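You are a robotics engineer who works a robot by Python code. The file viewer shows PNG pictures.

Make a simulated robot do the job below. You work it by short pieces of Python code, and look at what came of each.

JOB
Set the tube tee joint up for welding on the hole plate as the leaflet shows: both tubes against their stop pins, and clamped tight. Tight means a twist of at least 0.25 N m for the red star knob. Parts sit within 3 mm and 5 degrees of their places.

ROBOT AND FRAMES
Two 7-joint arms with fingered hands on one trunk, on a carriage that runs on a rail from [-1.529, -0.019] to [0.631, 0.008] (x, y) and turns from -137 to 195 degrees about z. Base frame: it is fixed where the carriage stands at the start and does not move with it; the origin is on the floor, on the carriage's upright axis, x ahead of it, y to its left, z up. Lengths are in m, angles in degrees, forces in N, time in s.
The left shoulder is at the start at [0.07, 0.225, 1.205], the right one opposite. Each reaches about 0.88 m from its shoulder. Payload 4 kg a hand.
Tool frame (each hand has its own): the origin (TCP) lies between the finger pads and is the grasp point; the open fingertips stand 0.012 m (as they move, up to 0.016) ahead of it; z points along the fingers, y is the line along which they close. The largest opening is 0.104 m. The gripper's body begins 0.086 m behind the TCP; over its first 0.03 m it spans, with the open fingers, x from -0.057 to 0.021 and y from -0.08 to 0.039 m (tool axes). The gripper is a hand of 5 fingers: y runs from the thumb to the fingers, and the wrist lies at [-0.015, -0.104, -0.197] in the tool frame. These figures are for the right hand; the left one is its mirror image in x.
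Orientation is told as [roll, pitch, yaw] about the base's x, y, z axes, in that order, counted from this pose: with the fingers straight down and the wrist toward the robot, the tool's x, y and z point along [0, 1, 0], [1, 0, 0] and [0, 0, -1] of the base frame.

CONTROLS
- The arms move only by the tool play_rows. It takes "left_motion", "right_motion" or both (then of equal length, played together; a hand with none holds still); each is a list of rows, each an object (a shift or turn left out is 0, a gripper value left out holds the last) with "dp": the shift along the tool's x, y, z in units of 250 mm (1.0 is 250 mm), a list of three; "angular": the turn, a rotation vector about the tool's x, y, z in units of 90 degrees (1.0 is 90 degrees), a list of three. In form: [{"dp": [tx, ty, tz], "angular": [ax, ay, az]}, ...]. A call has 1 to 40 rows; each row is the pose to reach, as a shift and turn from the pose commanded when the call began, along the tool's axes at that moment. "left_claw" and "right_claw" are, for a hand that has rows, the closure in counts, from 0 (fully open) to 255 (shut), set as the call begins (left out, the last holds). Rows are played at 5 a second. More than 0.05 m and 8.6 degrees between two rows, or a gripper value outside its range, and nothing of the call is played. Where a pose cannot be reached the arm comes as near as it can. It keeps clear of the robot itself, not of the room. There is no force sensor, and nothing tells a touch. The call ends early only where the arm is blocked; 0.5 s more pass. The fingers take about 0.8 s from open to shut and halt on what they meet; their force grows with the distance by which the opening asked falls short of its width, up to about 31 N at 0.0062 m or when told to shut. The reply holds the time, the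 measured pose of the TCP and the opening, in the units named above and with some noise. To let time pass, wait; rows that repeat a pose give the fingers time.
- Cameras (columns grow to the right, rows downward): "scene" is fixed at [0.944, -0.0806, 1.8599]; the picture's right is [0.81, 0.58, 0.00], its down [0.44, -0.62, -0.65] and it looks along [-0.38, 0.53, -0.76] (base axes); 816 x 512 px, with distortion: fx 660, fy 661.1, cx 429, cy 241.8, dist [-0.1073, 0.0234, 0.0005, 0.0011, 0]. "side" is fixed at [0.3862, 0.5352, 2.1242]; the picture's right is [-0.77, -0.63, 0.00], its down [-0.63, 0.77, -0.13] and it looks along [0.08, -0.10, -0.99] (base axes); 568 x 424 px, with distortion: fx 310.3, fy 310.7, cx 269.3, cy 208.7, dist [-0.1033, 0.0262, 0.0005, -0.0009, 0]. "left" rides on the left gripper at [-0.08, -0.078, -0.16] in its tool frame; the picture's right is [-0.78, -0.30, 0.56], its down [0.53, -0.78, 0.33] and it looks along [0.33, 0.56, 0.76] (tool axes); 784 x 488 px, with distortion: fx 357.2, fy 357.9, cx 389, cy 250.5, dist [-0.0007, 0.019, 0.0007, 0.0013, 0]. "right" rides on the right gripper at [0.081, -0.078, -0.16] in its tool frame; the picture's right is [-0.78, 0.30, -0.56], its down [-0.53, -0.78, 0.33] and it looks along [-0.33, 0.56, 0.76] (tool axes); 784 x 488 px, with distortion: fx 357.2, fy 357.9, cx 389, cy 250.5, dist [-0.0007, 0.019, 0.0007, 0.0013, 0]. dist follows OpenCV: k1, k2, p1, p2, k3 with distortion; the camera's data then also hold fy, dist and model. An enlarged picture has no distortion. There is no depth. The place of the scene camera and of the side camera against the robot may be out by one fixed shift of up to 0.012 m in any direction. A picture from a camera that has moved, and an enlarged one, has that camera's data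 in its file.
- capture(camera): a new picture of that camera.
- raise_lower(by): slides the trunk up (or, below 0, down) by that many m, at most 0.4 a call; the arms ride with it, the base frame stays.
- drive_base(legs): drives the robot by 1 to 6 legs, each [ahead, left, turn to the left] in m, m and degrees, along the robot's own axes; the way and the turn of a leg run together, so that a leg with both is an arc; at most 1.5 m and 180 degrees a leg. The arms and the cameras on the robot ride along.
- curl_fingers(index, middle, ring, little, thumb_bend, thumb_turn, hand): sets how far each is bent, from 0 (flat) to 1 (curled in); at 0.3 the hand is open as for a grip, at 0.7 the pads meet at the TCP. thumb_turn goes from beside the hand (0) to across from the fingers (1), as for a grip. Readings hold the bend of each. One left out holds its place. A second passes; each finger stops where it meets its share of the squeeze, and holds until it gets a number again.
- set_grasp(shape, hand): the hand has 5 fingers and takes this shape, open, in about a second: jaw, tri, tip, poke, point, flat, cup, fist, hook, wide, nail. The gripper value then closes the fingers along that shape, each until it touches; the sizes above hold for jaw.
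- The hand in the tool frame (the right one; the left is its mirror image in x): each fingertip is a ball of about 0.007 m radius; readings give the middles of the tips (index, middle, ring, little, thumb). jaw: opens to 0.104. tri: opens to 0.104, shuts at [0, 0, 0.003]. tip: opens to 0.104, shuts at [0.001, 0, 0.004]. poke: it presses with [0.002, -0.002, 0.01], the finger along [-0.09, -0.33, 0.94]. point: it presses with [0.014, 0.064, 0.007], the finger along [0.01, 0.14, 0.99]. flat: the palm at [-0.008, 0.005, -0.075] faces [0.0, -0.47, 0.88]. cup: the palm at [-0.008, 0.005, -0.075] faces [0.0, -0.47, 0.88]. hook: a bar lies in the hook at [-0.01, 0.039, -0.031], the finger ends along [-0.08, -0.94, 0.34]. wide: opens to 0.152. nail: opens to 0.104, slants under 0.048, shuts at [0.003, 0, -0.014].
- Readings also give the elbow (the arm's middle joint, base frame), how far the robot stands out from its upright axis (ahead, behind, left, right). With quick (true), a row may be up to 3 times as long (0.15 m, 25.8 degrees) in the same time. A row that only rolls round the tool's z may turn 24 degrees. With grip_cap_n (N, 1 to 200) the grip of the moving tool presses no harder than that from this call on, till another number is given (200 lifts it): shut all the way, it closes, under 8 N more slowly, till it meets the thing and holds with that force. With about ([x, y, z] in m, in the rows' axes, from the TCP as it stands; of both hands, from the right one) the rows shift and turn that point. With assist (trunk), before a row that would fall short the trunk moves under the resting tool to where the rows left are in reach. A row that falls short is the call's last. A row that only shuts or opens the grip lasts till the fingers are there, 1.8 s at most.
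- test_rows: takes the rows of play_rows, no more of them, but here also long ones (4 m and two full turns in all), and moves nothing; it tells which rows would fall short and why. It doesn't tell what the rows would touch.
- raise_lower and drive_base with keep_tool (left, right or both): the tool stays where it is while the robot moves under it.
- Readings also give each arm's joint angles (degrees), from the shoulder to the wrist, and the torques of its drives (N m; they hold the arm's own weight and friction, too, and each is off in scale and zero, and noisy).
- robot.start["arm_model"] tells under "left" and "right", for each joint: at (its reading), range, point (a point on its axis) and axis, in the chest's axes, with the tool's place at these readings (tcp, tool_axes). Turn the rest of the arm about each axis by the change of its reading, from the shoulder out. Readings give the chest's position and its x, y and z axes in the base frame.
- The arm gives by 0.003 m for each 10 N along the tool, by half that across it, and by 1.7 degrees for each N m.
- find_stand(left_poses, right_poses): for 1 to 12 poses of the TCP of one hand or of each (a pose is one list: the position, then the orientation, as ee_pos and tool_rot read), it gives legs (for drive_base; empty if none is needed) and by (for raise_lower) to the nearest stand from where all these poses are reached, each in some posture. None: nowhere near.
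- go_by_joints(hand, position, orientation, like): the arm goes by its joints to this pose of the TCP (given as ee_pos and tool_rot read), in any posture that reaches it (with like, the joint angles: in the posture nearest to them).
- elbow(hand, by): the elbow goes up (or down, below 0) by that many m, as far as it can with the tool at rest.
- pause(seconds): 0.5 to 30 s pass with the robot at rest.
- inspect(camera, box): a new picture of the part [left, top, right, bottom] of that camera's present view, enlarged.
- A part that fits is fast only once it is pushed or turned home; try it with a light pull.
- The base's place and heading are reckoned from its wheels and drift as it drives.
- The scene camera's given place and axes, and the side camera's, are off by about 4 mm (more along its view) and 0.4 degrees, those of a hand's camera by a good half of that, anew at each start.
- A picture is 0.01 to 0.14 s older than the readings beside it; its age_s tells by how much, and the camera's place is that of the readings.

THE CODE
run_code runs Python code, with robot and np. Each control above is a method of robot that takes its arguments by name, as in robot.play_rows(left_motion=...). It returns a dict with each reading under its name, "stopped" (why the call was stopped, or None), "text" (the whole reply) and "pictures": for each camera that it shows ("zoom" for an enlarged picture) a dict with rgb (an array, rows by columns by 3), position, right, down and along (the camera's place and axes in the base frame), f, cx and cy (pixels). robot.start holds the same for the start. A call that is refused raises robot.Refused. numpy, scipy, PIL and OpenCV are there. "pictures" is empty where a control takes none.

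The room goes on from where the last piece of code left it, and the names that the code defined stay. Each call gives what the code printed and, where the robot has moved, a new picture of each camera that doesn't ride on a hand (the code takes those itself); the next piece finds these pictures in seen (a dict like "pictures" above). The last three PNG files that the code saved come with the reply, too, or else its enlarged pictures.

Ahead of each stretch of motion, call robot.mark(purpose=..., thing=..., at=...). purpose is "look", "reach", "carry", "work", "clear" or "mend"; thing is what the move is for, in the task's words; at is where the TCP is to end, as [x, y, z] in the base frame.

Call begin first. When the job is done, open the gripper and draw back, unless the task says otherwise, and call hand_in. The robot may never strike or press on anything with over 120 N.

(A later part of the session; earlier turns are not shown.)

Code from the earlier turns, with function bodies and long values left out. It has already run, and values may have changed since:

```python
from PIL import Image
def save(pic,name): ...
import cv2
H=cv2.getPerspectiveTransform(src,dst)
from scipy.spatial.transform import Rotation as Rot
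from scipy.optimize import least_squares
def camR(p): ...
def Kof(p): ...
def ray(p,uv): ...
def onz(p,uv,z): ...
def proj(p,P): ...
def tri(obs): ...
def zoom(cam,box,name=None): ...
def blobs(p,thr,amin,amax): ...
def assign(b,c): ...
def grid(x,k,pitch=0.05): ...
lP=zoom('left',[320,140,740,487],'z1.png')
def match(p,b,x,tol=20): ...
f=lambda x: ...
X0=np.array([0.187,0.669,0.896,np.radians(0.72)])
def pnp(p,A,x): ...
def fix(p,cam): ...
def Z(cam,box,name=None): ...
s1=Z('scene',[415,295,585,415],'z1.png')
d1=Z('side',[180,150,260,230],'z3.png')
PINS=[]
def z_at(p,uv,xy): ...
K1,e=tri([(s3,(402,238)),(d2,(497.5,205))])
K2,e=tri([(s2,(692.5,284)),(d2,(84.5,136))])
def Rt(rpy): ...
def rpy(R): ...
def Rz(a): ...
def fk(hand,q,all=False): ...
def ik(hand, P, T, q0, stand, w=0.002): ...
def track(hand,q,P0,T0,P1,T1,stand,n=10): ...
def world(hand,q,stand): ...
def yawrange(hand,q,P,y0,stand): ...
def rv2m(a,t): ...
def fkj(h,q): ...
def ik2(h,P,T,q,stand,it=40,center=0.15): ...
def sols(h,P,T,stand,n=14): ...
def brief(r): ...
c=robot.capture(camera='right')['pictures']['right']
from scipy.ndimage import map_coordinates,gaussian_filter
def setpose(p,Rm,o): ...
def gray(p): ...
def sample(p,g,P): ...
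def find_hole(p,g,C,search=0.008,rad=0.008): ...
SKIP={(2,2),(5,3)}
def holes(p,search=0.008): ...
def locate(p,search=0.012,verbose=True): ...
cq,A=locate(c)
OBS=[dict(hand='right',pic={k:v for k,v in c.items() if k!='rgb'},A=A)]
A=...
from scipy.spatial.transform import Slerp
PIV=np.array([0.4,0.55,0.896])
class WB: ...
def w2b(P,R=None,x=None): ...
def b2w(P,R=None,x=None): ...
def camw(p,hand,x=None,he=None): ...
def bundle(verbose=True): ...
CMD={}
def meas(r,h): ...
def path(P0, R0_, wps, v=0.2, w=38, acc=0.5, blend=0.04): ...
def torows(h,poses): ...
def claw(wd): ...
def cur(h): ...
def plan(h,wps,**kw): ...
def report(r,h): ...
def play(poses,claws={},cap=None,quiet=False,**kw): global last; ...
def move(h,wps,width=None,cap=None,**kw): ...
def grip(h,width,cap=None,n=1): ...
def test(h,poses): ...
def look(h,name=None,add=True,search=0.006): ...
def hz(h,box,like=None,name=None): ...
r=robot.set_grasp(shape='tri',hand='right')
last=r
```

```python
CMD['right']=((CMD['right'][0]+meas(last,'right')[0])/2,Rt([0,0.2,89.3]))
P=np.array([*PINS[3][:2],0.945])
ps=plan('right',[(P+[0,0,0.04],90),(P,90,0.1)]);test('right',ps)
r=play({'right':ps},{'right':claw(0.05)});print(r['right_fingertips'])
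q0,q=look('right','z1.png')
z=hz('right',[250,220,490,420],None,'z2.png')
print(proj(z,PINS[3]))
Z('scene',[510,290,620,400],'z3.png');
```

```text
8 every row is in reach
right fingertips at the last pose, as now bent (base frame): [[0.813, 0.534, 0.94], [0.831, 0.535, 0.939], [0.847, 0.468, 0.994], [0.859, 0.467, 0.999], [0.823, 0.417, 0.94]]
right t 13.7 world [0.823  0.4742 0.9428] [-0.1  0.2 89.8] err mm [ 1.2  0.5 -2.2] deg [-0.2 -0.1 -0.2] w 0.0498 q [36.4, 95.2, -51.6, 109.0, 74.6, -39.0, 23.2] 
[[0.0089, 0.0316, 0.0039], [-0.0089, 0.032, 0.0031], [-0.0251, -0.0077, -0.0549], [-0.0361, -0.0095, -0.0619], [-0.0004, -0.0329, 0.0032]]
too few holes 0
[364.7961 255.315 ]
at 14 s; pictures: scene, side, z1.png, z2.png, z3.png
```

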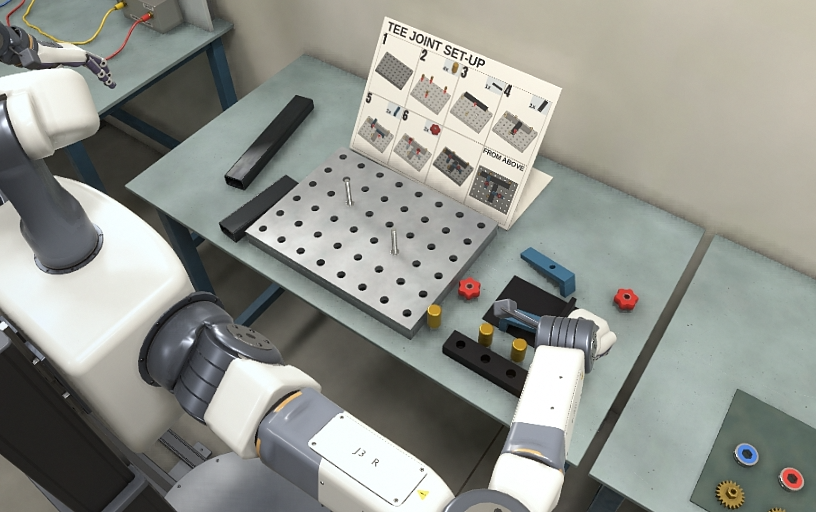

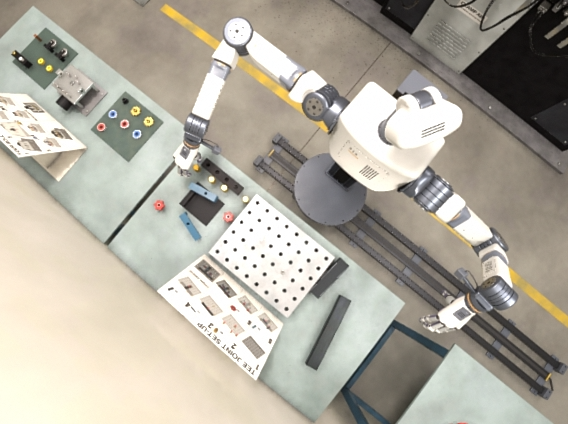

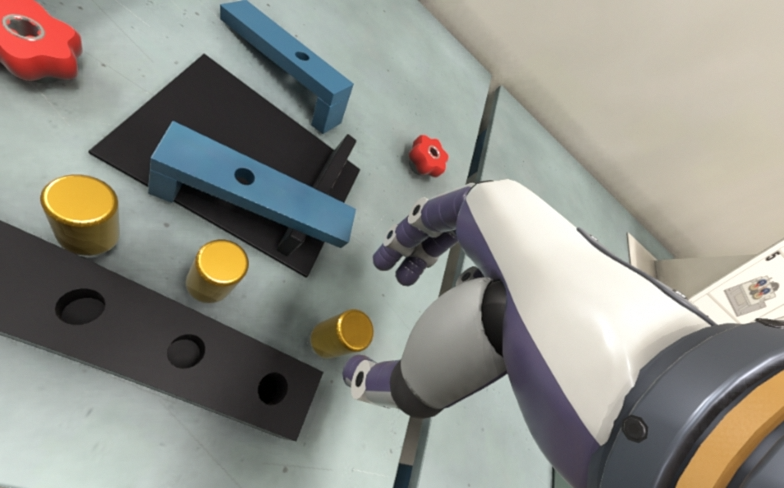

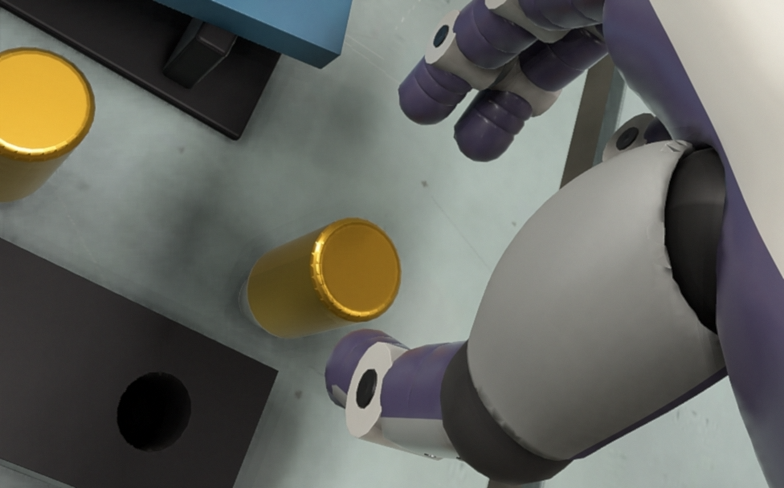

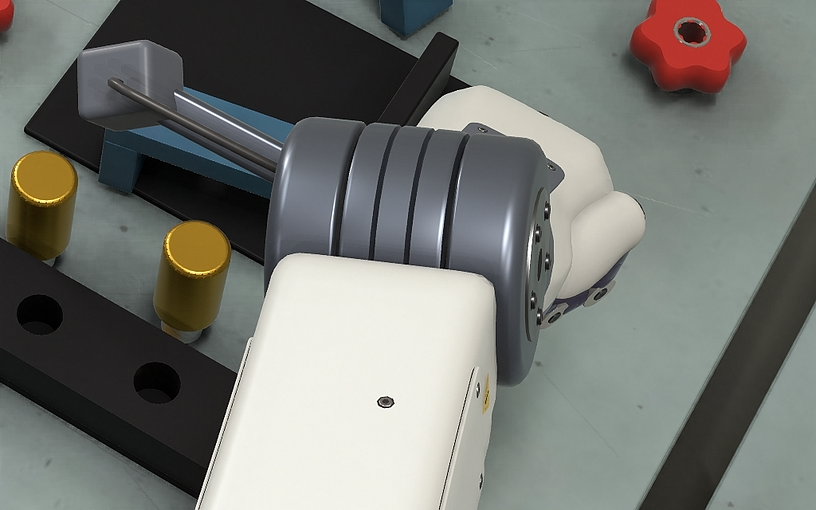

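```python
def mount(h,r,p):
    P,R=meas(r,h);return R.T@(np.array(p['position'])-P),R.T@camR(p).T
p=robot.capture(camera='right')['pictures']['right'];MT={'right':mount('right',last,p)};print(MT)
p=robot.capture(camera='left')['pictures']['left'];MT['left']=mount('left',last,p);print(MT['left'])
def toolcam(p,h):
    he=WB.he[h];o,C=MT[h];return setpose(p,(C@Rot.from_rotvec(he[3:]).as_matrix()).T,o+C@he[:3])
def tool_from_cam(q,h):
    t=toolcam(q,h);R=camR(q).T@camR(t);return np.array(q['position'])-R@t['position'],R
def circ(C,r_,ax=(0,0,1),n=60):
    ax=np.array(ax,float);ax/=np.linalg.norm(ax);a=np.cross(ax,[0.3,0.9,0.1]);a/=np.linalg.norm(a);b=np.cross(ax,a);t=np.linspace(0,2*np.pi,n)
    return np.array(C)+r_*(np.outer(np.cos(t),a)+np.outer(np.sin(t),b))
def draw(img,p,P,col=(0,255,0)):
    uv=proj(p,np.array(P));cv2.polylines(img,[np.round(uv*16).astype(np.int32)],False,col,1,cv2.LINE_AA,4)
def drawtips(img,p,h,r):
    t=toolcam(p,h)
    for f in r[h+'_fingertips']:draw(img,t,circ(f,0.007,np.array(f)-t['position']),(255,255,0))
def drawpin(img,p,top,ax=(0,0,1),col=(0,255,0)):
    ax=np.array(ax,float);draw(img,p,circ(top-0.001*ax,0.0125,ax),col);draw(img,p,circ(top-0.039*ax,0.0125,ax),col);draw(img,p,circ(top-0.056*ax,0.0077,ax),col)
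img=z['rgb'].copy();drawtips(img,z,'right',last);Pm=onz(z,(357,270),0.9155);print(Pm,PINS[3]);drawpin(img,z,Pm+[0,0,0.0005]);Image.fromarray(img).save('z1.png')
print('pin3',onz(q0,(222,262),0.916),PINS[2],'pin2',onz(q0,(80,200),0.916),PINS[1],'k2',onz(q0,(433.5,152),0.8885),K2,'k1',onz(q0,(23,27),0.888),K1)
print(tri([(z,(357,270)),(s1,(676,305.5)),(d1,(158.5,91.5))]))
```

```text
{'right': (array([ 0.0804, -0.0779, -0.1589]), array([[-0.7773, -0.5331, -0.334 ],
       [ 0.2946, -0.7776,  0.5555],
       [-0.5558,  0.3335,  0.7615]]))}
(array([-0.0788, -0.0785, -0.1611]), array([[-0.778 ,  0.5335,  0.332 ],
       [-0.2961, -0.7772,  0.5551],
       [ 0.5541,  0.3335,  0.7627]]))
[0.8221 0.4703 0.9155] [0.8218 0.4737 0.9175]
pin3 [0.7401 0.4671 0.916 ] [0.7405 0.4713 0.9158] pin2 [0.6787 0.4609 0.916 ] [0.6785 0.4643 0.9161] k2 [0.8439 0.681  0.8885] [0.845  0.6874 0.8885] k1 [0.5962 0.5379 0.888 ] [0.5958 0.5416 0.8882]
(array([0.8221, 0.4727, 0.9162]), array([0.0024, 0.0018, 0.0007]))
at 14 s; pictures: z1.png
```

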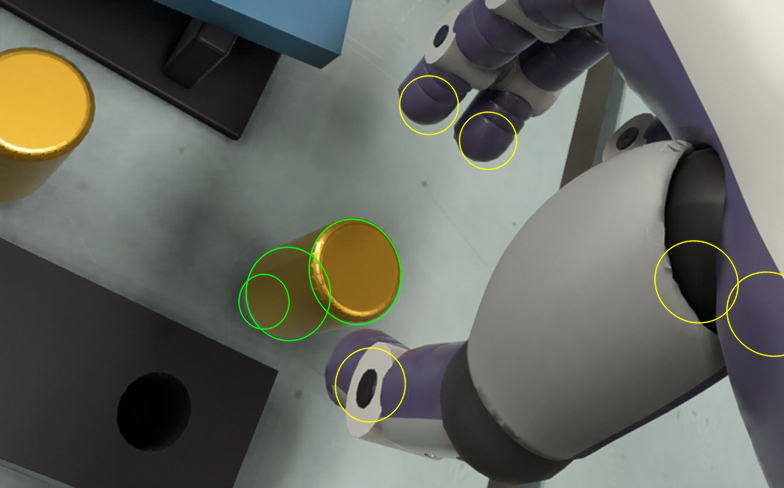

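```python
def pnp_pts(p,PU,wrot=None):
    G=np.array([a for a,b in PU],float);U=np.array([b for a,b in PU],float)
    def f(v):
        q=setpose(p,Rot.from_rotvec(v[3:]).as_matrix()@camR(p),np.array(p['position'])+v[:3])
        return np.r_[(proj(q,G)-U).ravel(),v[3:]/np.radians(wrot or 100)]
    s=least_squares(f,np.zeros(6),x_scale=0.001);v=s.x
    print('pnp res',s.fun[:-3].round(1),'dpos',v[:3],'drot',np.degrees(v[3:]).round(2))
    return setpose(p,Rot.from_rotvec(v[3:]).as_matrix()@camR(p),np.array(p['position'])+v[:3])
PINS=[np.array([*a[:2],0.916]) for a in PINS];PINS[3]=np.array([0.8220,0.4733,0.916])
u4=proj(q0,onz(z,(357,270),0.916))
q=pnp_pts(q0,[(PINS[3],u4),(PINS[2],(222,262)),(PINS[1],(80,200)),(K2,(433.5,152)),(K1,(23,27)),([0.7229,0.5281,0.9055],(244.5,176)),([0.7004,0.666,0.8921],(302,56)),([0.8005,0.4313,0.887],(273,388)),([0.7504,0.4307,0.887],(186,351)),([0.7003,0.430,0.887],(80,306))])
MT['right']=(np.array([0.0808,-0.078,-0.1598]),MT['right'][1]);MT['left']=(np.array([-0.0798,-0.0782,-0.1603]),MT['left'][1])
WB.he['right']=np.array([0.0005,0.0018,0,0,0,0])
Pt,Rtt=tool_from_cam(q,'right');print('true tool',Pt,rpy(Rtt),'believed',cur('right')[0],'pin in tool',Rtt.T@(PINS[3]-Pt))
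zz=Z('side',[175,140,225,190],'z1.png')
img=zz['rgb'].copy()
for f in last['right_fingertips']:draw(img,zz,circ(Pt+Rtt@np.array(f),0.007),(255,0,0))
drawpin(img,zz,PINS[3]);Image.fromarray(img).save('z1.png')
```

```text
pnp res [-1.3  0.   1.  -1.   0.3 -0.1  0.2 -0.4  0.3  0.  -0.4 -0.  -0.4 -0.2  0.   0.9  0.3  0.3 -0.4  0.4] dpos [0.0001 0.0025 0.0011] drot [-0.1  -0.1   0.02]
true tool [0.8221 0.4783 0.9435] [-0.0395  0.0734 89.7562] believed [0.8218 0.4737 0.945 ] pin in tool [ 0.0001 -0.005   0.0276]
at 14 s; pictures: z1.png
```

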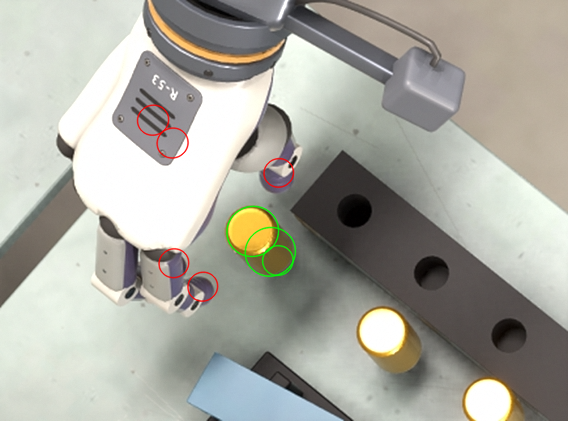

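```python
CORR=[]  # (hand, world pos, yaw, believed-true)
def note_corr(h,Pt,Rtt):
    P,R=cur(h);d=P-Pt;CORR.append((h,Pt.copy(),rpy(Rtt)[2],d,R@Rtt.T));print('corr mm',(d*1e3).round(1),'deg',Rot.from_matrix(R@Rtt.T).as_rotvec(degrees=True).round(2));return d
d=note_corr('right',Pt,Rtt)
G=np.array([PINS[3][0],PINS[3][1]-0.0005,0.9045])
r=move('right',[(G+d+[0,0,0.02],90,0.1),(G+d,90,0.08)],width=0.042)
q0,_=look('right');z=hz('right',[250,220,490,420])
def track_tool(h,d,dR=np.eye(3)):
    P,R=cur(h);return P-d,dR.T@R
def cam_from_tool(p,h,P,R):
    t=toolcam(p,h);return setpose(p,camR(t)@R.T,P+R@t['position'])
zt=cam_from_tool(z,'right',*track_tool('right',d))
img=z['rgb'].copy();drawtips(img,z,'right',last);drawpin(img,zt,PINS[3]);Image.fromarray(img).save('z1.png');print(last['right_fingertips'])
```

```text
corr mm [-0.3 -4.6  1.5] deg [0.07 0.04 0.24]
right t 15.4 world [0.8217 0.4679 0.9063] [-0.1  0.2 89.8] err mm [ 0.  -0.4  0.4] deg [-0.2 -0.1 -0.2] w 0.0402 q [33.6, 93.8, -54.7, 108.4, 69.0, -34.1, 27.0] 
too few holes 0
[[0.0083, 0.0286, 0.0034], [-0.009, 0.0276, 0.0041], [-0.0251, -0.0077, -0.0549], [-0.0351, -0.0088, -0.0615], [0.0006, -0.0292, 0.003]]
at 15 s; pictures: scene, side, z1.png
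```

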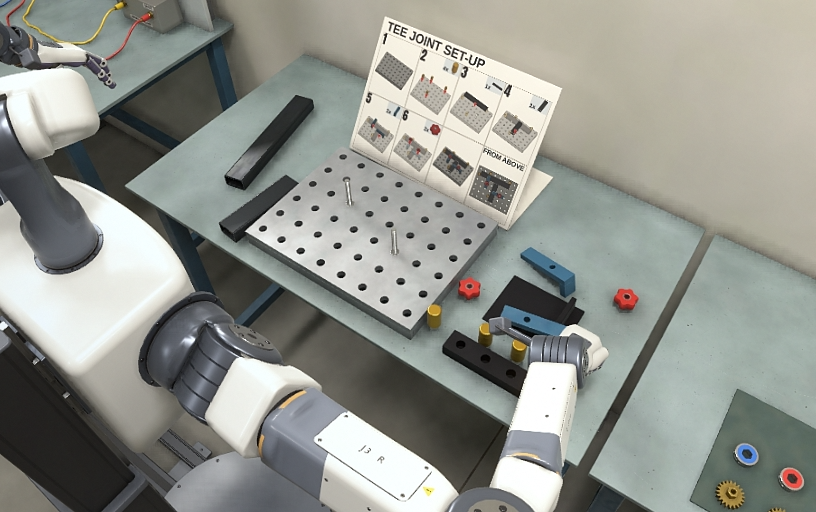

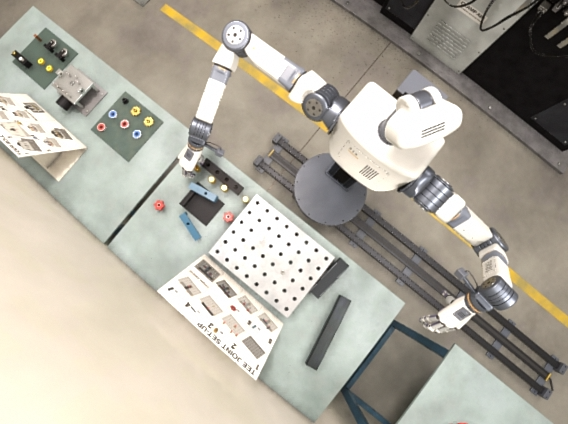

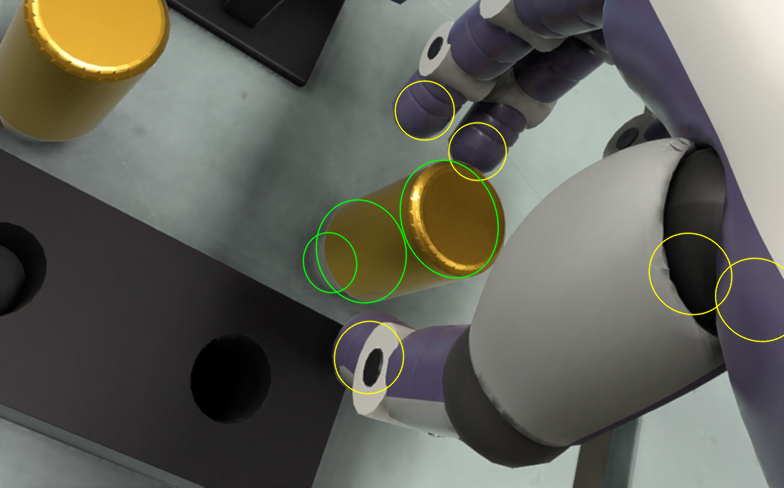

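```python
r=grip('right',0.0,cap=20);print(r['right_fingertips'])
q0,_=look('right','z2.png');zg=hz('right',[300,250,460,370])
zt=cam_from_tool(zg,'right',*track_tool('right',d))
img=zg['rgb'].copy();drawtips(img,zg,'right',last);drawpin(img,zt,PINS[3]);Image.fromarray(img).save('z1.png');save(zg,'z3.png')
```

```text
right t 16.8 world [0.8217 0.4678 0.906 ] [-0.1  0.2 89.8] err mm [ 0.  -0.5  0.1] deg [-0.2 -0.1 -0.2] w 0.0173 q [33.6, 93.8, -54.7, 108.4, 69.0, -34.1, 27.0] 
[[0.0092, 0.0137, 0.004], [-0.0089, 0.0162, 0.0044], [-0.0245, -0.0073, -0.0574], [-0.0361, -0.0076, -0.0636], [-0.0003, -0.0183, 0.0031]]
too few holes 0
at 17 s; pictures: scene, side, z2.png, z1.png, z3.png
```

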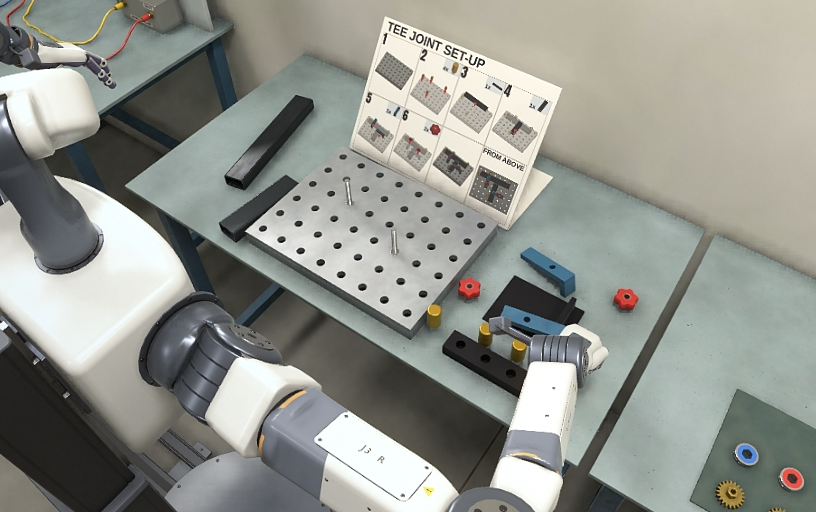

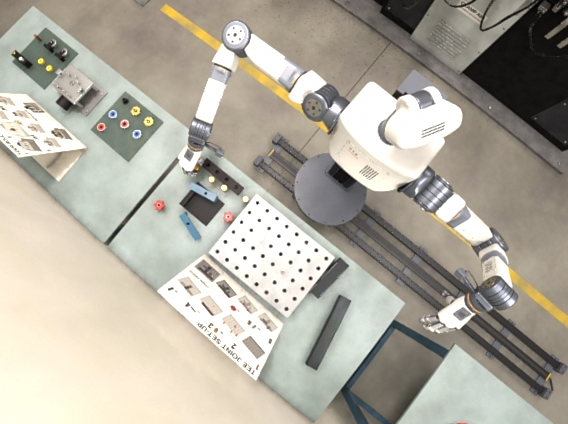

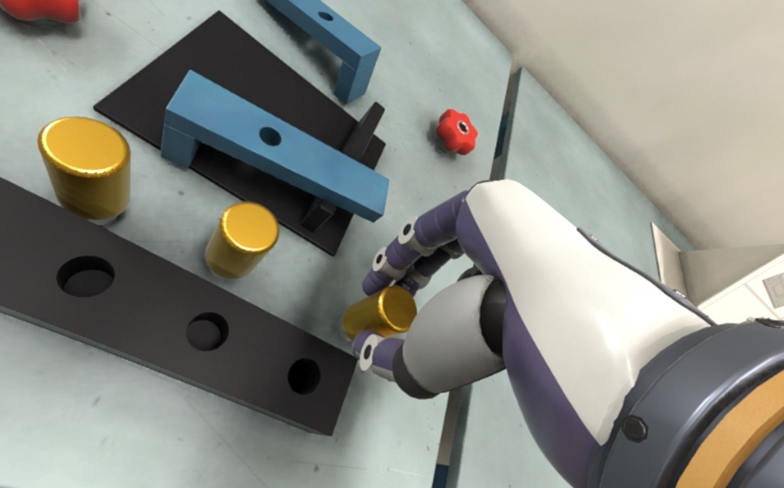

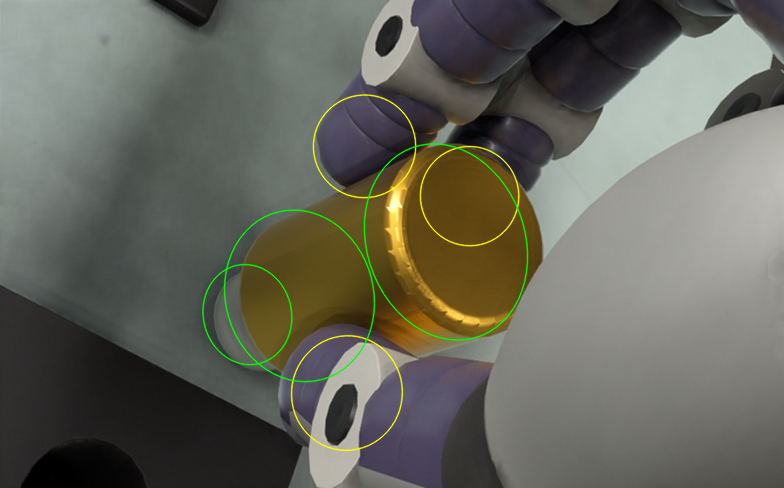

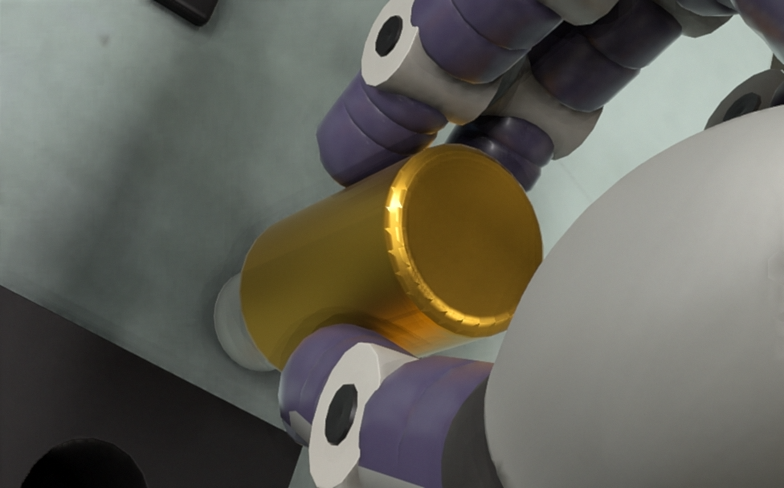

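```python
from scipy.spatial import ConvexHull
def gold_edge(p):
    a=cv2.GaussianBlur(p['rgb'].astype(np.float32),(0,0),0.8);G=(a[...,0]-a[...,2])/(a.sum(-1)+20)
    m=(G>0.17).astype(np.uint8);m=cv2.morphologyEx(m,cv2.MORPH_CLOSE,np.ones((7,7)))
    return m
PIN=dict(r=0.0125,L=0.039,f=0.002,S=0.057)
def pin_hull(p,top,ax,dims=None):
    D=dims or PIN;pts=[circ(top-ax*D['L'],D['r'],ax,90)]
    for a in np.radians([0,30,60,90]):pts.append(circ(top-ax*D['f']*(1-np.sin(a)),D['r']-D['f']*(1-np.cos(a)),ax,90))
    uv=proj(p,np.concatenate(pts));return ConvexHull(uv)
def hull_dist(hl,U): return (U@hl.equations[:,:2].T+hl.equations[:,2]).max(1)
def pin_pts(p,seed):
    m=gold_edge(p);n,lab=cv2.connectedComponents(m);k=lab[int(seed[1]),int(seed[0])]
    c=max(cv2.findContours((lab==k).astype(np.uint8),cv2.RETR_EXTERNAL,cv2.CHAIN_APPROX_NONE)[0],key=len).reshape(-1,2).astype(float)
    hl=ConvexHull(c);c=c[hull_dist(hl,c)>-1.5];h,w=m.shape
    return c[(c[:,0]>1)&(c[:,1]>1)&(c[:,0]<w-2)&(c[:,1]<h-2)]
def fit_pin(p,top0,ax0,sp=(0.01,0.01,0.01),st=10,name=None,freeL=False):
    U=pin_pts(p,proj(p,top0-ax0*0.015));e1=np.cross(ax0,[0,1,0]);e1/=np.linalg.norm(e1);e2=np.cross(ax0,e1)
    def un(v):
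        ax=ax0+e1*v[3]+e2*v[4];D=dict(PIN);D['L']+=v[5];D['r']+=v[6];return top0+v[:3],ax/np.linalg.norm(ax),D
    def f(v):
        return np.r_[(hull_dist(pin_hull(p,*un(v)),U)+0.5)*0.3,v[:3]/np.array(sp),v[3:5]/np.radians(st),v[5:]/(0.003 if freeL else 1e-6)]
    v=np.zeros(7)
    for fs in(3,0.4):v=least_squares(f,v,x_scale=[.001]*3+[.02]*2+[.001]*2,loss='cauchy' if fs<1 else 'soft_l1',f_scale=fs,diff_step=None).x
    top,ax,D=un(v);e=hull_dist(pin_hull(p,top,ax,D),U)+0.5
    print('pin top',top,'ax',ax,'L,r',round(D['L'],4),round(D['r'],5),'med px',np.median(np.abs(e)).round(2),'inl',(np.abs(e)<1.5).mean().round(2))
    if name:
        img=p['rgb'].copy();hl=pin_hull(p,top,ax,D);cv2.polylines(img,[np.round(hl.points[hl.vertices]*16).astype(np.int32)],True,(0,255,0),1,cv2.LINE_AA,4)
        draw(img,p,circ(top-ax*(D['S']-0.002),0.0077,ax),(255,0,0));Image.fromarray(img).save(name)
    return top,ax
q=pnp_pts(q0,[(PINS[2],(250,226)),(PINS[1],(84,146)),(K2,(463,128)),([0.7229,0.5281,0.9055],(269.5,136)),([0.7004,0.666,0.8921],(325,16)),([0.8005,0.4313,0.887],(304,376)),([0.7504,0.4307,0.887],(207.5,332)),([0.7003,0.430,0.887],(86,276))])
Pt,Rtt=tool_from_cam(q,'right');print(Pt,rpy(Rtt),'pin in tool',Rtt.T@(PINS[3]-Pt))
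zw=setpose(zg,camR(q),q['position'])
fit_pin(zw,PINS[3],np.array([0,0,1.]),sp=(0.005,0.005,0.0002),st=0.3,name='z1.png',freeL=True)
fit_pin(zw,PINS[3],np.array([0,0,1.]),sp=(0.005,0.005,0.0002),st=5,freeL=True)
for i,b in((2,[195,190,295,290]),(1,[20,105,150,230])):
    fit_pin(hz('right',b,q),PINS[i],np.array([0,0,1.]),sp=(0.005,0.005,0.0002),st=0.1,freeL=True,name='z%d.png'%(i+1))
```

```text
pnp res [ 0.1  0.1  1.2  0.3  0.  -1.  -0.2  0.1 -0.1  0.2  0.3  0.5 -0.3 -0.6 -1.3 -0.2] dpos [ 0.0008  0.0041 -0.0002] drot [-0.23  0.12 -0.21]
[0.8207 0.4731 0.9055] [ 0.1145  0.0464 89.8276] pin in tool [-0.0013  0.0002 -0.0105]
pin top [0.8228 0.4752 0.916 ] ax [-0.0716 -0.046   0.9964] L,r 0.0445 0.01259 med px 0.45 inl 0.79
pin top [0.8227 0.4752 0.916 ] ax [-0.0746 -0.0491  0.996 ] L,r 0.0447 0.0126 med px 0.46 inl 0.79
pin top [0.7411 0.4715 0.916 ] ax [0.0041 0.0003 1.    ] L,r 0.0384 0.0126 med px 0.67 inl 0.83
pin top [0.6783 0.4653 0.916 ] ax [-0.0129  0.0192  0.9997] L,r 0.0377 0.0126 med px 0.5 inl 0.85
at 17 s; pictures: z1.png, z3.png, z2.png
```

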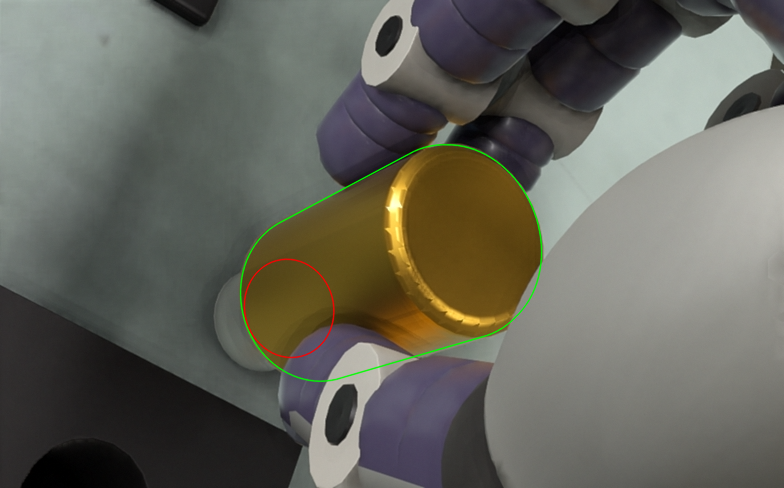

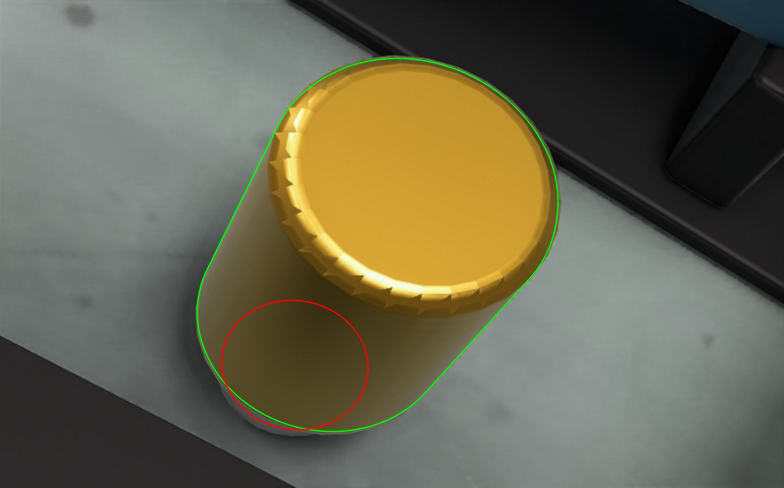

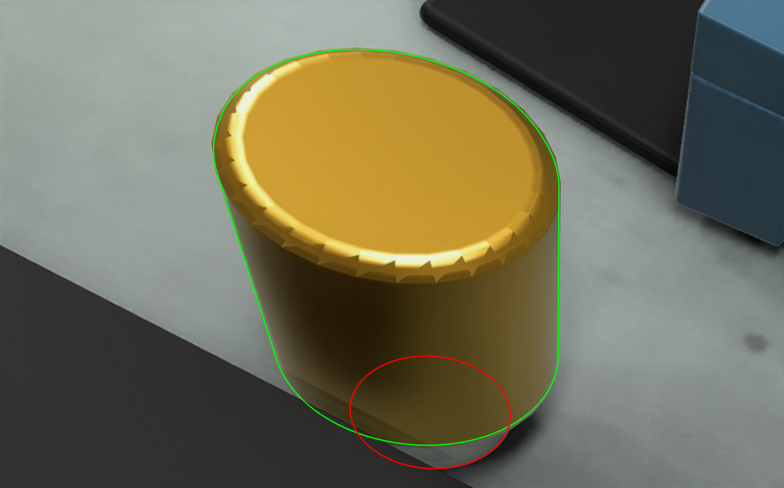

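```python
PIN=dict(r=0.0126,L=0.0382,f=0.002,S=0.058)
def rob(e,s): return np.sign(e)*np.sqrt(np.log1p((e/s)**2)+1e-12)*s
def fit_pin(p,top0,ax0,sp=(0.01,0.01,0.01),st=10,name=None,freeL=False):
    ps=p if isinstance(p,list) else [p];top0=np.array(top0,float);ax0=np.array(ax0,float)
    Us=[pin_pts(a,proj(a,top0-ax0*0.012)) for a in ps];e1=np.cross(ax0,[0,1,0]);e1/=np.linalg.norm(e1);e2=np.cross(ax0,e1)
    def un(v):
        v=v*1e-3;ax=ax0+e1*v[3]*20+e2*v[4]*20;D=dict(PIN);D['L']+=v[5];return top0+v[:3],ax/np.linalg.norm(ax),D
    def f(v,s):
        return np.r_[np.concatenate([rob(hull_dist(pin_hull(a,*un(v)),U)+0.5,s)*0.3 for a,U in zip(ps,Us)]),v[:3]*1e-3/np.array(sp),v[3:5]*0.02/np.radians(st),v[5:]/(3 if freeL else 1e-3)]
    v=np.zeros(6)
    for s in(20,4,1.2):v=least_squares(f,v,args=(s,),max_nfev=40).x
    top,ax,D=un(v);e=hull_dist(pin_hull(ps[0],top,ax,D),Us[0])+0.5
    print('pin top',top,'ax',ax,'L',round(D['L'],4),'med px',np.median(np.abs(e)).round(2),'inl',(np.abs(e)<1.5).mean().round(2))
    if name:
        ims=[]
        for a in ps:
            img=a['rgb'].copy();hl=pin_hull(a,top,ax,D);cv2.polylines(img,[np.round(hl.points[hl.vertices]*16).astype(np.int32)],True,(0,255,0),1,cv2.LINE_AA,4)
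            draw(img,a,circ(top-ax*(D['S']-0.002),0.0077,ax),(255,0,0));ims.append(img)
        W=max(i.shape[1] for i in ims);Image.fromarray(np.concatenate([np.pad(i,((0,0),(0,W-i.shape[1]),(0,0))) for i in ims])).save(name)
    return top,ax
top,ax=fit_pin(zw,PINS[3],[0,0,1.],sp=(0.005,0.005,0.0002),st=5,name='z1.png')
fit_pin(zw,PINS[3],[0,0,1.],sp=(0.005,0.005,0.005),st=5)
HELD=(Rtt.T@(top-Pt),Rtt.T@ax);print(HELD)
d=note_corr('right',Pt,Rtt)
print(fit_pin(toolcam(zg,'right'),*HELD,sp=(0.005,0.005,0.0003),st=3))
```

```text
pin top [0.8237 0.4761 0.916 ] ax [0.0129 0.051  0.9986] L 0.0382 med px 0.51 inl 0.78
pin top [0.8226 0.4751 0.9175] ax [-0.0062  0.0363  0.9993] L 0.0382 med px 0.51 inl 0.78
(array([-0.003 ,  0.003 , -0.0105]), array([-0.0107,  0.0502, -0.9987]))
corr mm [ 1.  -4.9  0.4] deg [ 0.05 -0.11  0.17]
pin top [-0.003   0.003  -0.0105] ax [-0.0104  0.0502 -0.9987] L 0.0382 med px 0.51 inl 0.78
(array([-0.003 ,  0.003 , -0.0105]), array([-0.0104,  0.0502, -0.9987]))
at 17 s; pictures: z1.png
```

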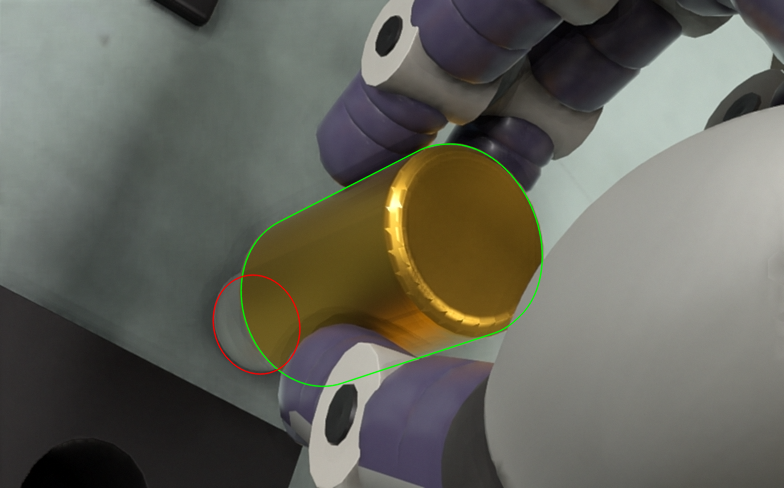

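```python
poly=np.array([[360,290],[372,252],[405,215],[475,182],[515,180],[580,228],[715,322],[784,318],[784,488],[550,488],[540,440],[505,372],[420,400],[355,370],[340,320]])
from matplotlib.path import Path as MP
def vis(h,P,yaw):
    q=cam_from_tool(q0,h,np.array(P),Rt([0,0,yaw]));pl=poly if h=='right' else np.c_[778-poly[:,0],poly[:,1]]
    out=[]
    for c_ in range(8):
        for r_ in range(6):
            if (c_,r_) in SKIP:continue
            C=grid(X0,(c_,r_))
            if np.dot(C-q['position'],q['along'])<0.05:continue
            uv=proj(q,circ(C,0.01,n=8))
            if (uv>0).all() and (uv<[783,487]).all() and not MP(pl).contains_points(uv).any():out.append((c_,r_))
    return out
for k in[(0,1),(2,0),(6,0),(3,4)]:
    for y in(90,110,130,150):
        v=vis('right',grid(X0,k)+[0,0,0.06],y);print(k,y,len(v),v if len(v)<9 else '')
H=grid(X0,(0,1))
ps=plan('right',[([0.822,0.47,1.0],90),([0.70,0.49,1.035],95),([0.25,0.60,1.035],125),(H+[0,0,0.11],130),(H+[0,0,0.062],130,0.1)],blend=0.06);test('right',ps)
```

```text
Traceback (most recent call last):
  File "code27", line 3, in <module>
    from matplotlib.path import Path as MP
ModuleNotFoundError: No module named 'matplotlib'
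at 17 s; pictures: none, as the robot has not moved
```

```python
def vis(h,P,yaw):
    q=cam_from_tool(q0,h,np.array(P),Rt([0,0,yaw]));pl=(poly if h=='right' else np.c_[778-poly[:,0],poly[:,1]]).astype(np.float32)
    out=[]
    for c_ in range(8):
        for r_ in range(6):
            if (c_,r_) in SKIP:continue
            C=grid(X0,(c_,r_))
            if np.dot(C-q['position'],q['along'])<0.05:continue
            uv=proj(q,circ(C,0.01,n=8))
            if (uv>0).all() and (uv<[783,487]).all() and not any(cv2.pointPolygonTest(pl,(float(a),float(b)),False)>0 for a,b in uv):out.append((c_,r_))
    return out
for k in[(0,1),(2,0),(6,0),(3,4)]:
    for y in(90,110,130,150):
        v=vis('right',grid(X0,k)+[0,0,0.06],y);print(k,y,len(v),v if len(v)<9 else '')
H=grid(X0,(0,1))
ps=plan('right',[([0.822,0.47,1.0],90),([0.70,0.49,1.035],95),([0.25,0.60,1.035],125),(H+[0,0,0.11],130),(H+[0,0,0.062],130,0.1)],blend=0.06);test('right',ps)
```

```text
(0, 1) 90 4 [(0, 2), (1, 2), (3, 1), (4, 1)]
(0, 1) 110 5 [(0, 2), (1, 2), (2, 1), (3, 0), (4, 0)]
(0, 1) 130 5 [(0, 2), (0, 3), (1, 1), (1, 2), (2, 0)]
(0, 1) 150 5 [(0, 2), (0, 3), (1, 1), (1, 2), (1, 3)]
(2, 0) 90 9 
(2, 0) 110 9 
(2, 0) 130 9 
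(2, 0) 150 11 
(6, 0) 90 7 [(3, 0), (4, 0), (4, 1), (5, 0), (5, 1), (6, 1), (7, 1)]
(6, 0) 110 11 
(6, 0) 130 16 
(6, 0) 150 20 
(3, 4) 90 25 
(3, 4) 110 22 
(3, 4) 130 20 
(3, 4) 150 15 
23 every row is in reach
right fingertips at the last pose, as now bent (base frame): [[0.172, 0.623, 0.952], [0.184, 0.636, 0.952], [0.211, 0.629, 1.013], [0.22, 0.635, 1.019], [0.199, 0.605, 0.953]]
at 17 s; pictures: scene, side
```

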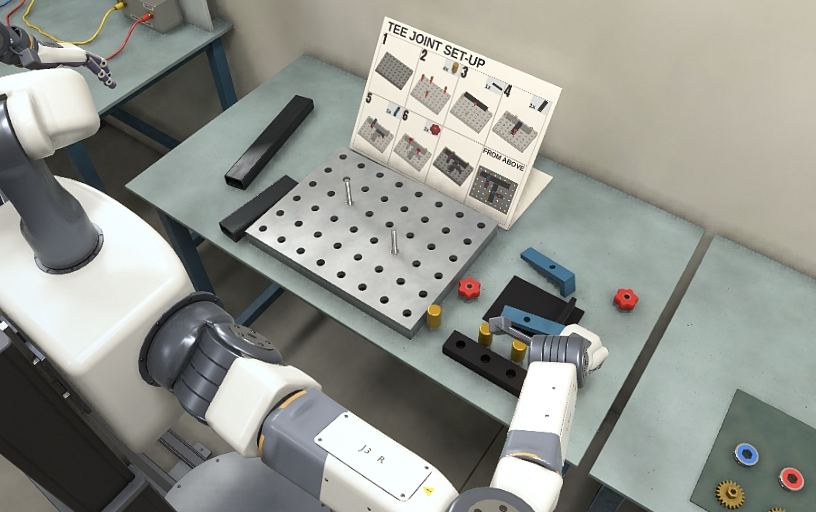

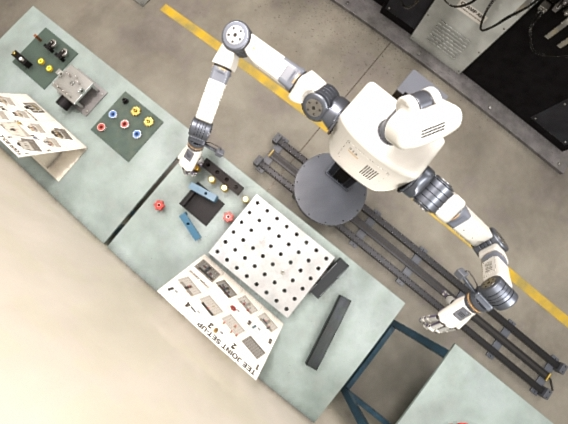

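```python
def align(a,b):
    a=np.array(a,float)/np.linalg.norm(a);b=np.array(b,float)/np.linalg.norm(b);v=np.cross(a,b);s=np.linalg.norm(v)
    return np.eye(3) if s<1e-9 else Rot.from_rotvec(v/s*np.arctan2(s,a@b)).as_matrix()
def pin_pose(k,h,yaw,held):
    R=Rt([0,0,yaw]);R=align(R@held[1],[0,0,1])@R
    return grid(X0,k)+[0,0,h]-R@(held[0]-PIN['S']*held[1]),R
K=(3,4);YAW=100
P,R=pin_pose(K,0.013,YAW,HELD);dd=np.array([0,-0.002,0]);P0=cur('right')[0]
robot.mark(purpose='carry',thing='stop pin',at=w2b(P-[0,0,0.03]).tolist())
r=move('right',[(P0+[0,0,0.09],90,0.15),([0.72,0.47,1.035],92),([0.39,0.47,1.035],R),(P+dd+[0,0,0.04],R),(P+dd,R,0.1)],blend=0.06)
q0,q=look('right','z2.png');zg=hz('right',[300,250,460,370])
Pt,Rtt=tool_from_cam(q,'right');d=note_corr('right',Pt,Rtt)
H2=fit_pin(toolcam(zg,'right'),*HELD,sp=(0.005,0.005,0.001),st=3,name='z1.png')
tip=Pt+Rtt@(H2[0]-PIN['S']*H2[1]);print('tip-hole',tip-grid(X0,K),Rtt@H2[1])
```

```text
right t 21.0 world [0.3378 0.4659 0.9564] [ -0.7  -3.1 100. ] err mm [ 0.7 -0.1  0.1] deg [ 0.3 -0.  -0.1] w 0.0148 q [58.2, 22.5, -71.3, 124.2, 26.7, -100.6, 70.4] 
holes 23 rms px 0.13 r 0.00796 dpos [-0.0013  0.001  -0.001 ] drot [ 0.07 -0.16  0.03]
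corr mm [ 1.  -1.5  1.8] deg [-0.15  0.2   0.04]
pin top [-0.0029  0.0044 -0.0106] ax [-0.0195  0.0605 -0.998 ] L 0.0382 med px 0.73 inl 0.77
tip-hole [-0.0016  0.0003  0.0114] [0.0035 0.009  1.    ]
at 21 s; pictures: scene, side, z2.png, z1.png
```

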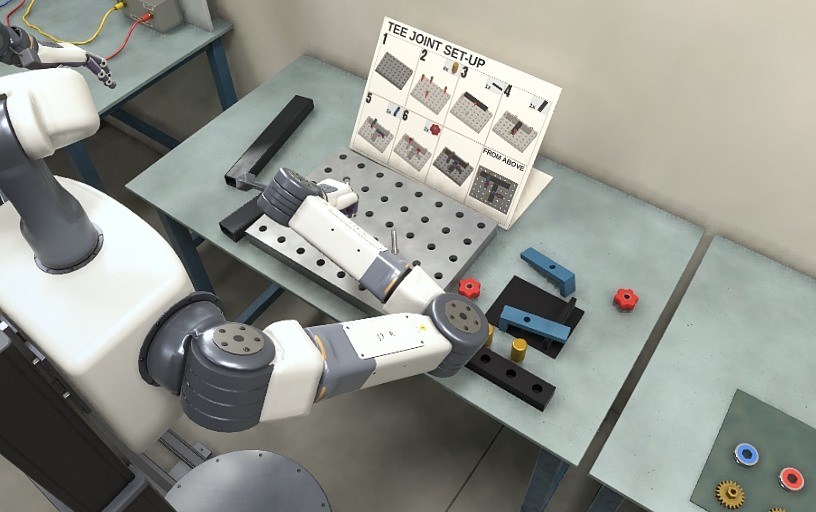

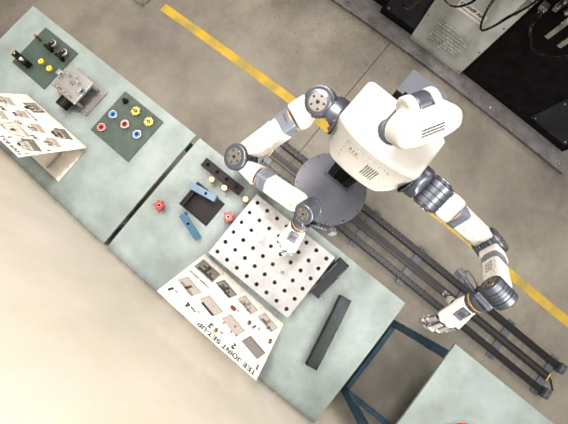

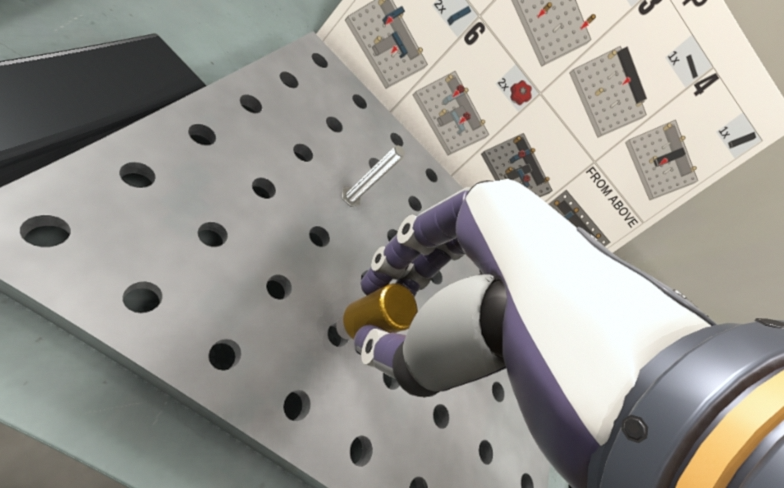

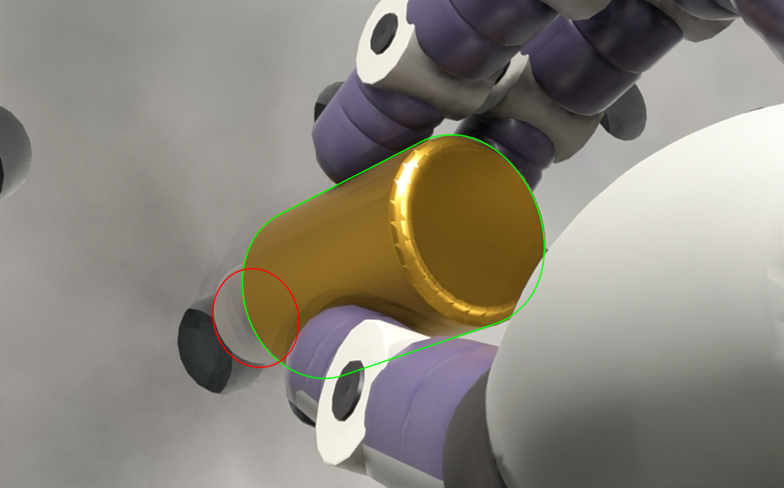

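```python
print(last['right_fingertips'])
def pin_step(K,held,Pt,Rtt,hs,v=0.04):
    dR=align(Rtt@held[1],[0,0,1]);P,R=cur('right');Rn=dR@Rtt;w=[]
    for h in hs:
        Pn=grid(X0,K)+[0,0,h]-Rn@(held[0]-PIN['S']*held[1]);w.append((P+Pn-Pt,dR@R,v))
    return w
def pin_look(K,held,name='z1.png',sz=0.001):
    q0,q=look('right','z2.png');zg=hz('right',[300,250,460,370])
    Pt,Rtt=tool_from_cam(q,'right');d=note_corr('right',Pt,Rtt)
    H2=fit_pin(toolcam(zg,'right'),*held,sp=(0.005,0.005,sz),st=3)
    tip=Pt+Rtt@(H2[0]-PIN['S']*H2[1]);print('tip-hole mm',((tip-grid(X0,K))*1e3).round(1),Rtt@H2[1])
    zw=setpose(zg,camR(q),q['position']);img=zg['rgb'].copy();draw(img,zw,circ(grid(X0,K),0.008),(0,128,255));draw(img,zw,circ(tip+Rtt@H2[1]*0.002,0.0077),(255,0,0))
    hl=pin_hull(toolcam(zg,'right'),*H2);cv2.polylines(img,[np.round(hl.points[hl.vertices]*16).astype(np.int32)],True,(0,255,0),1,cv2.LINE_AA,4);Image.fromarray(img).save(name)
    return H2,Pt,Rtt
r=move('right',pin_step(K,H2,Pt,Rtt,[0.002]))
H3,Pt,Rtt=pin_look(K,H2);zs=Z('side',[270,225,310,265],'z3.png')
```

```text
[[0.0093, 0.0133, 0.0027], [-0.0093, 0.0143, 0.0042], [-0.0246, -0.0033, -0.0663], [-0.037, -0.0062, -0.0688], [-0.0003, -0.0164, 0.0031]]
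right t 22.5 world [0.3384 0.464  0.9466] [ -1.1  -3.3 100. ] err mm [-0.1 -1.2 -0.4] deg [ 0.  -0.2 -0.1] w 0.0145 q [57.3, 23.1, -72.2, 124.2, 25.3, -99.8, 70.4] 
holes 22 rms px 0.12 r 0.00798 dpos [-0.0014  0.0012  0.    ] drot [ 0.12 -0.04 -0.03]
corr mm [ 0.5 -2.   1.5] deg [-0.06  0.25 -0.02]
pin top [-0.0025  0.0039 -0.0108] ax [-0.0153  0.0533 -0.9985] L 0.0382 med px 0.68 inl 0.8
tip-hole mm [0.4 0.4 2.5] [-0.0038 -0.0061  1.    ]
at 22 s; pictures: scene, side, z2.png, z1.png, z3.png
```

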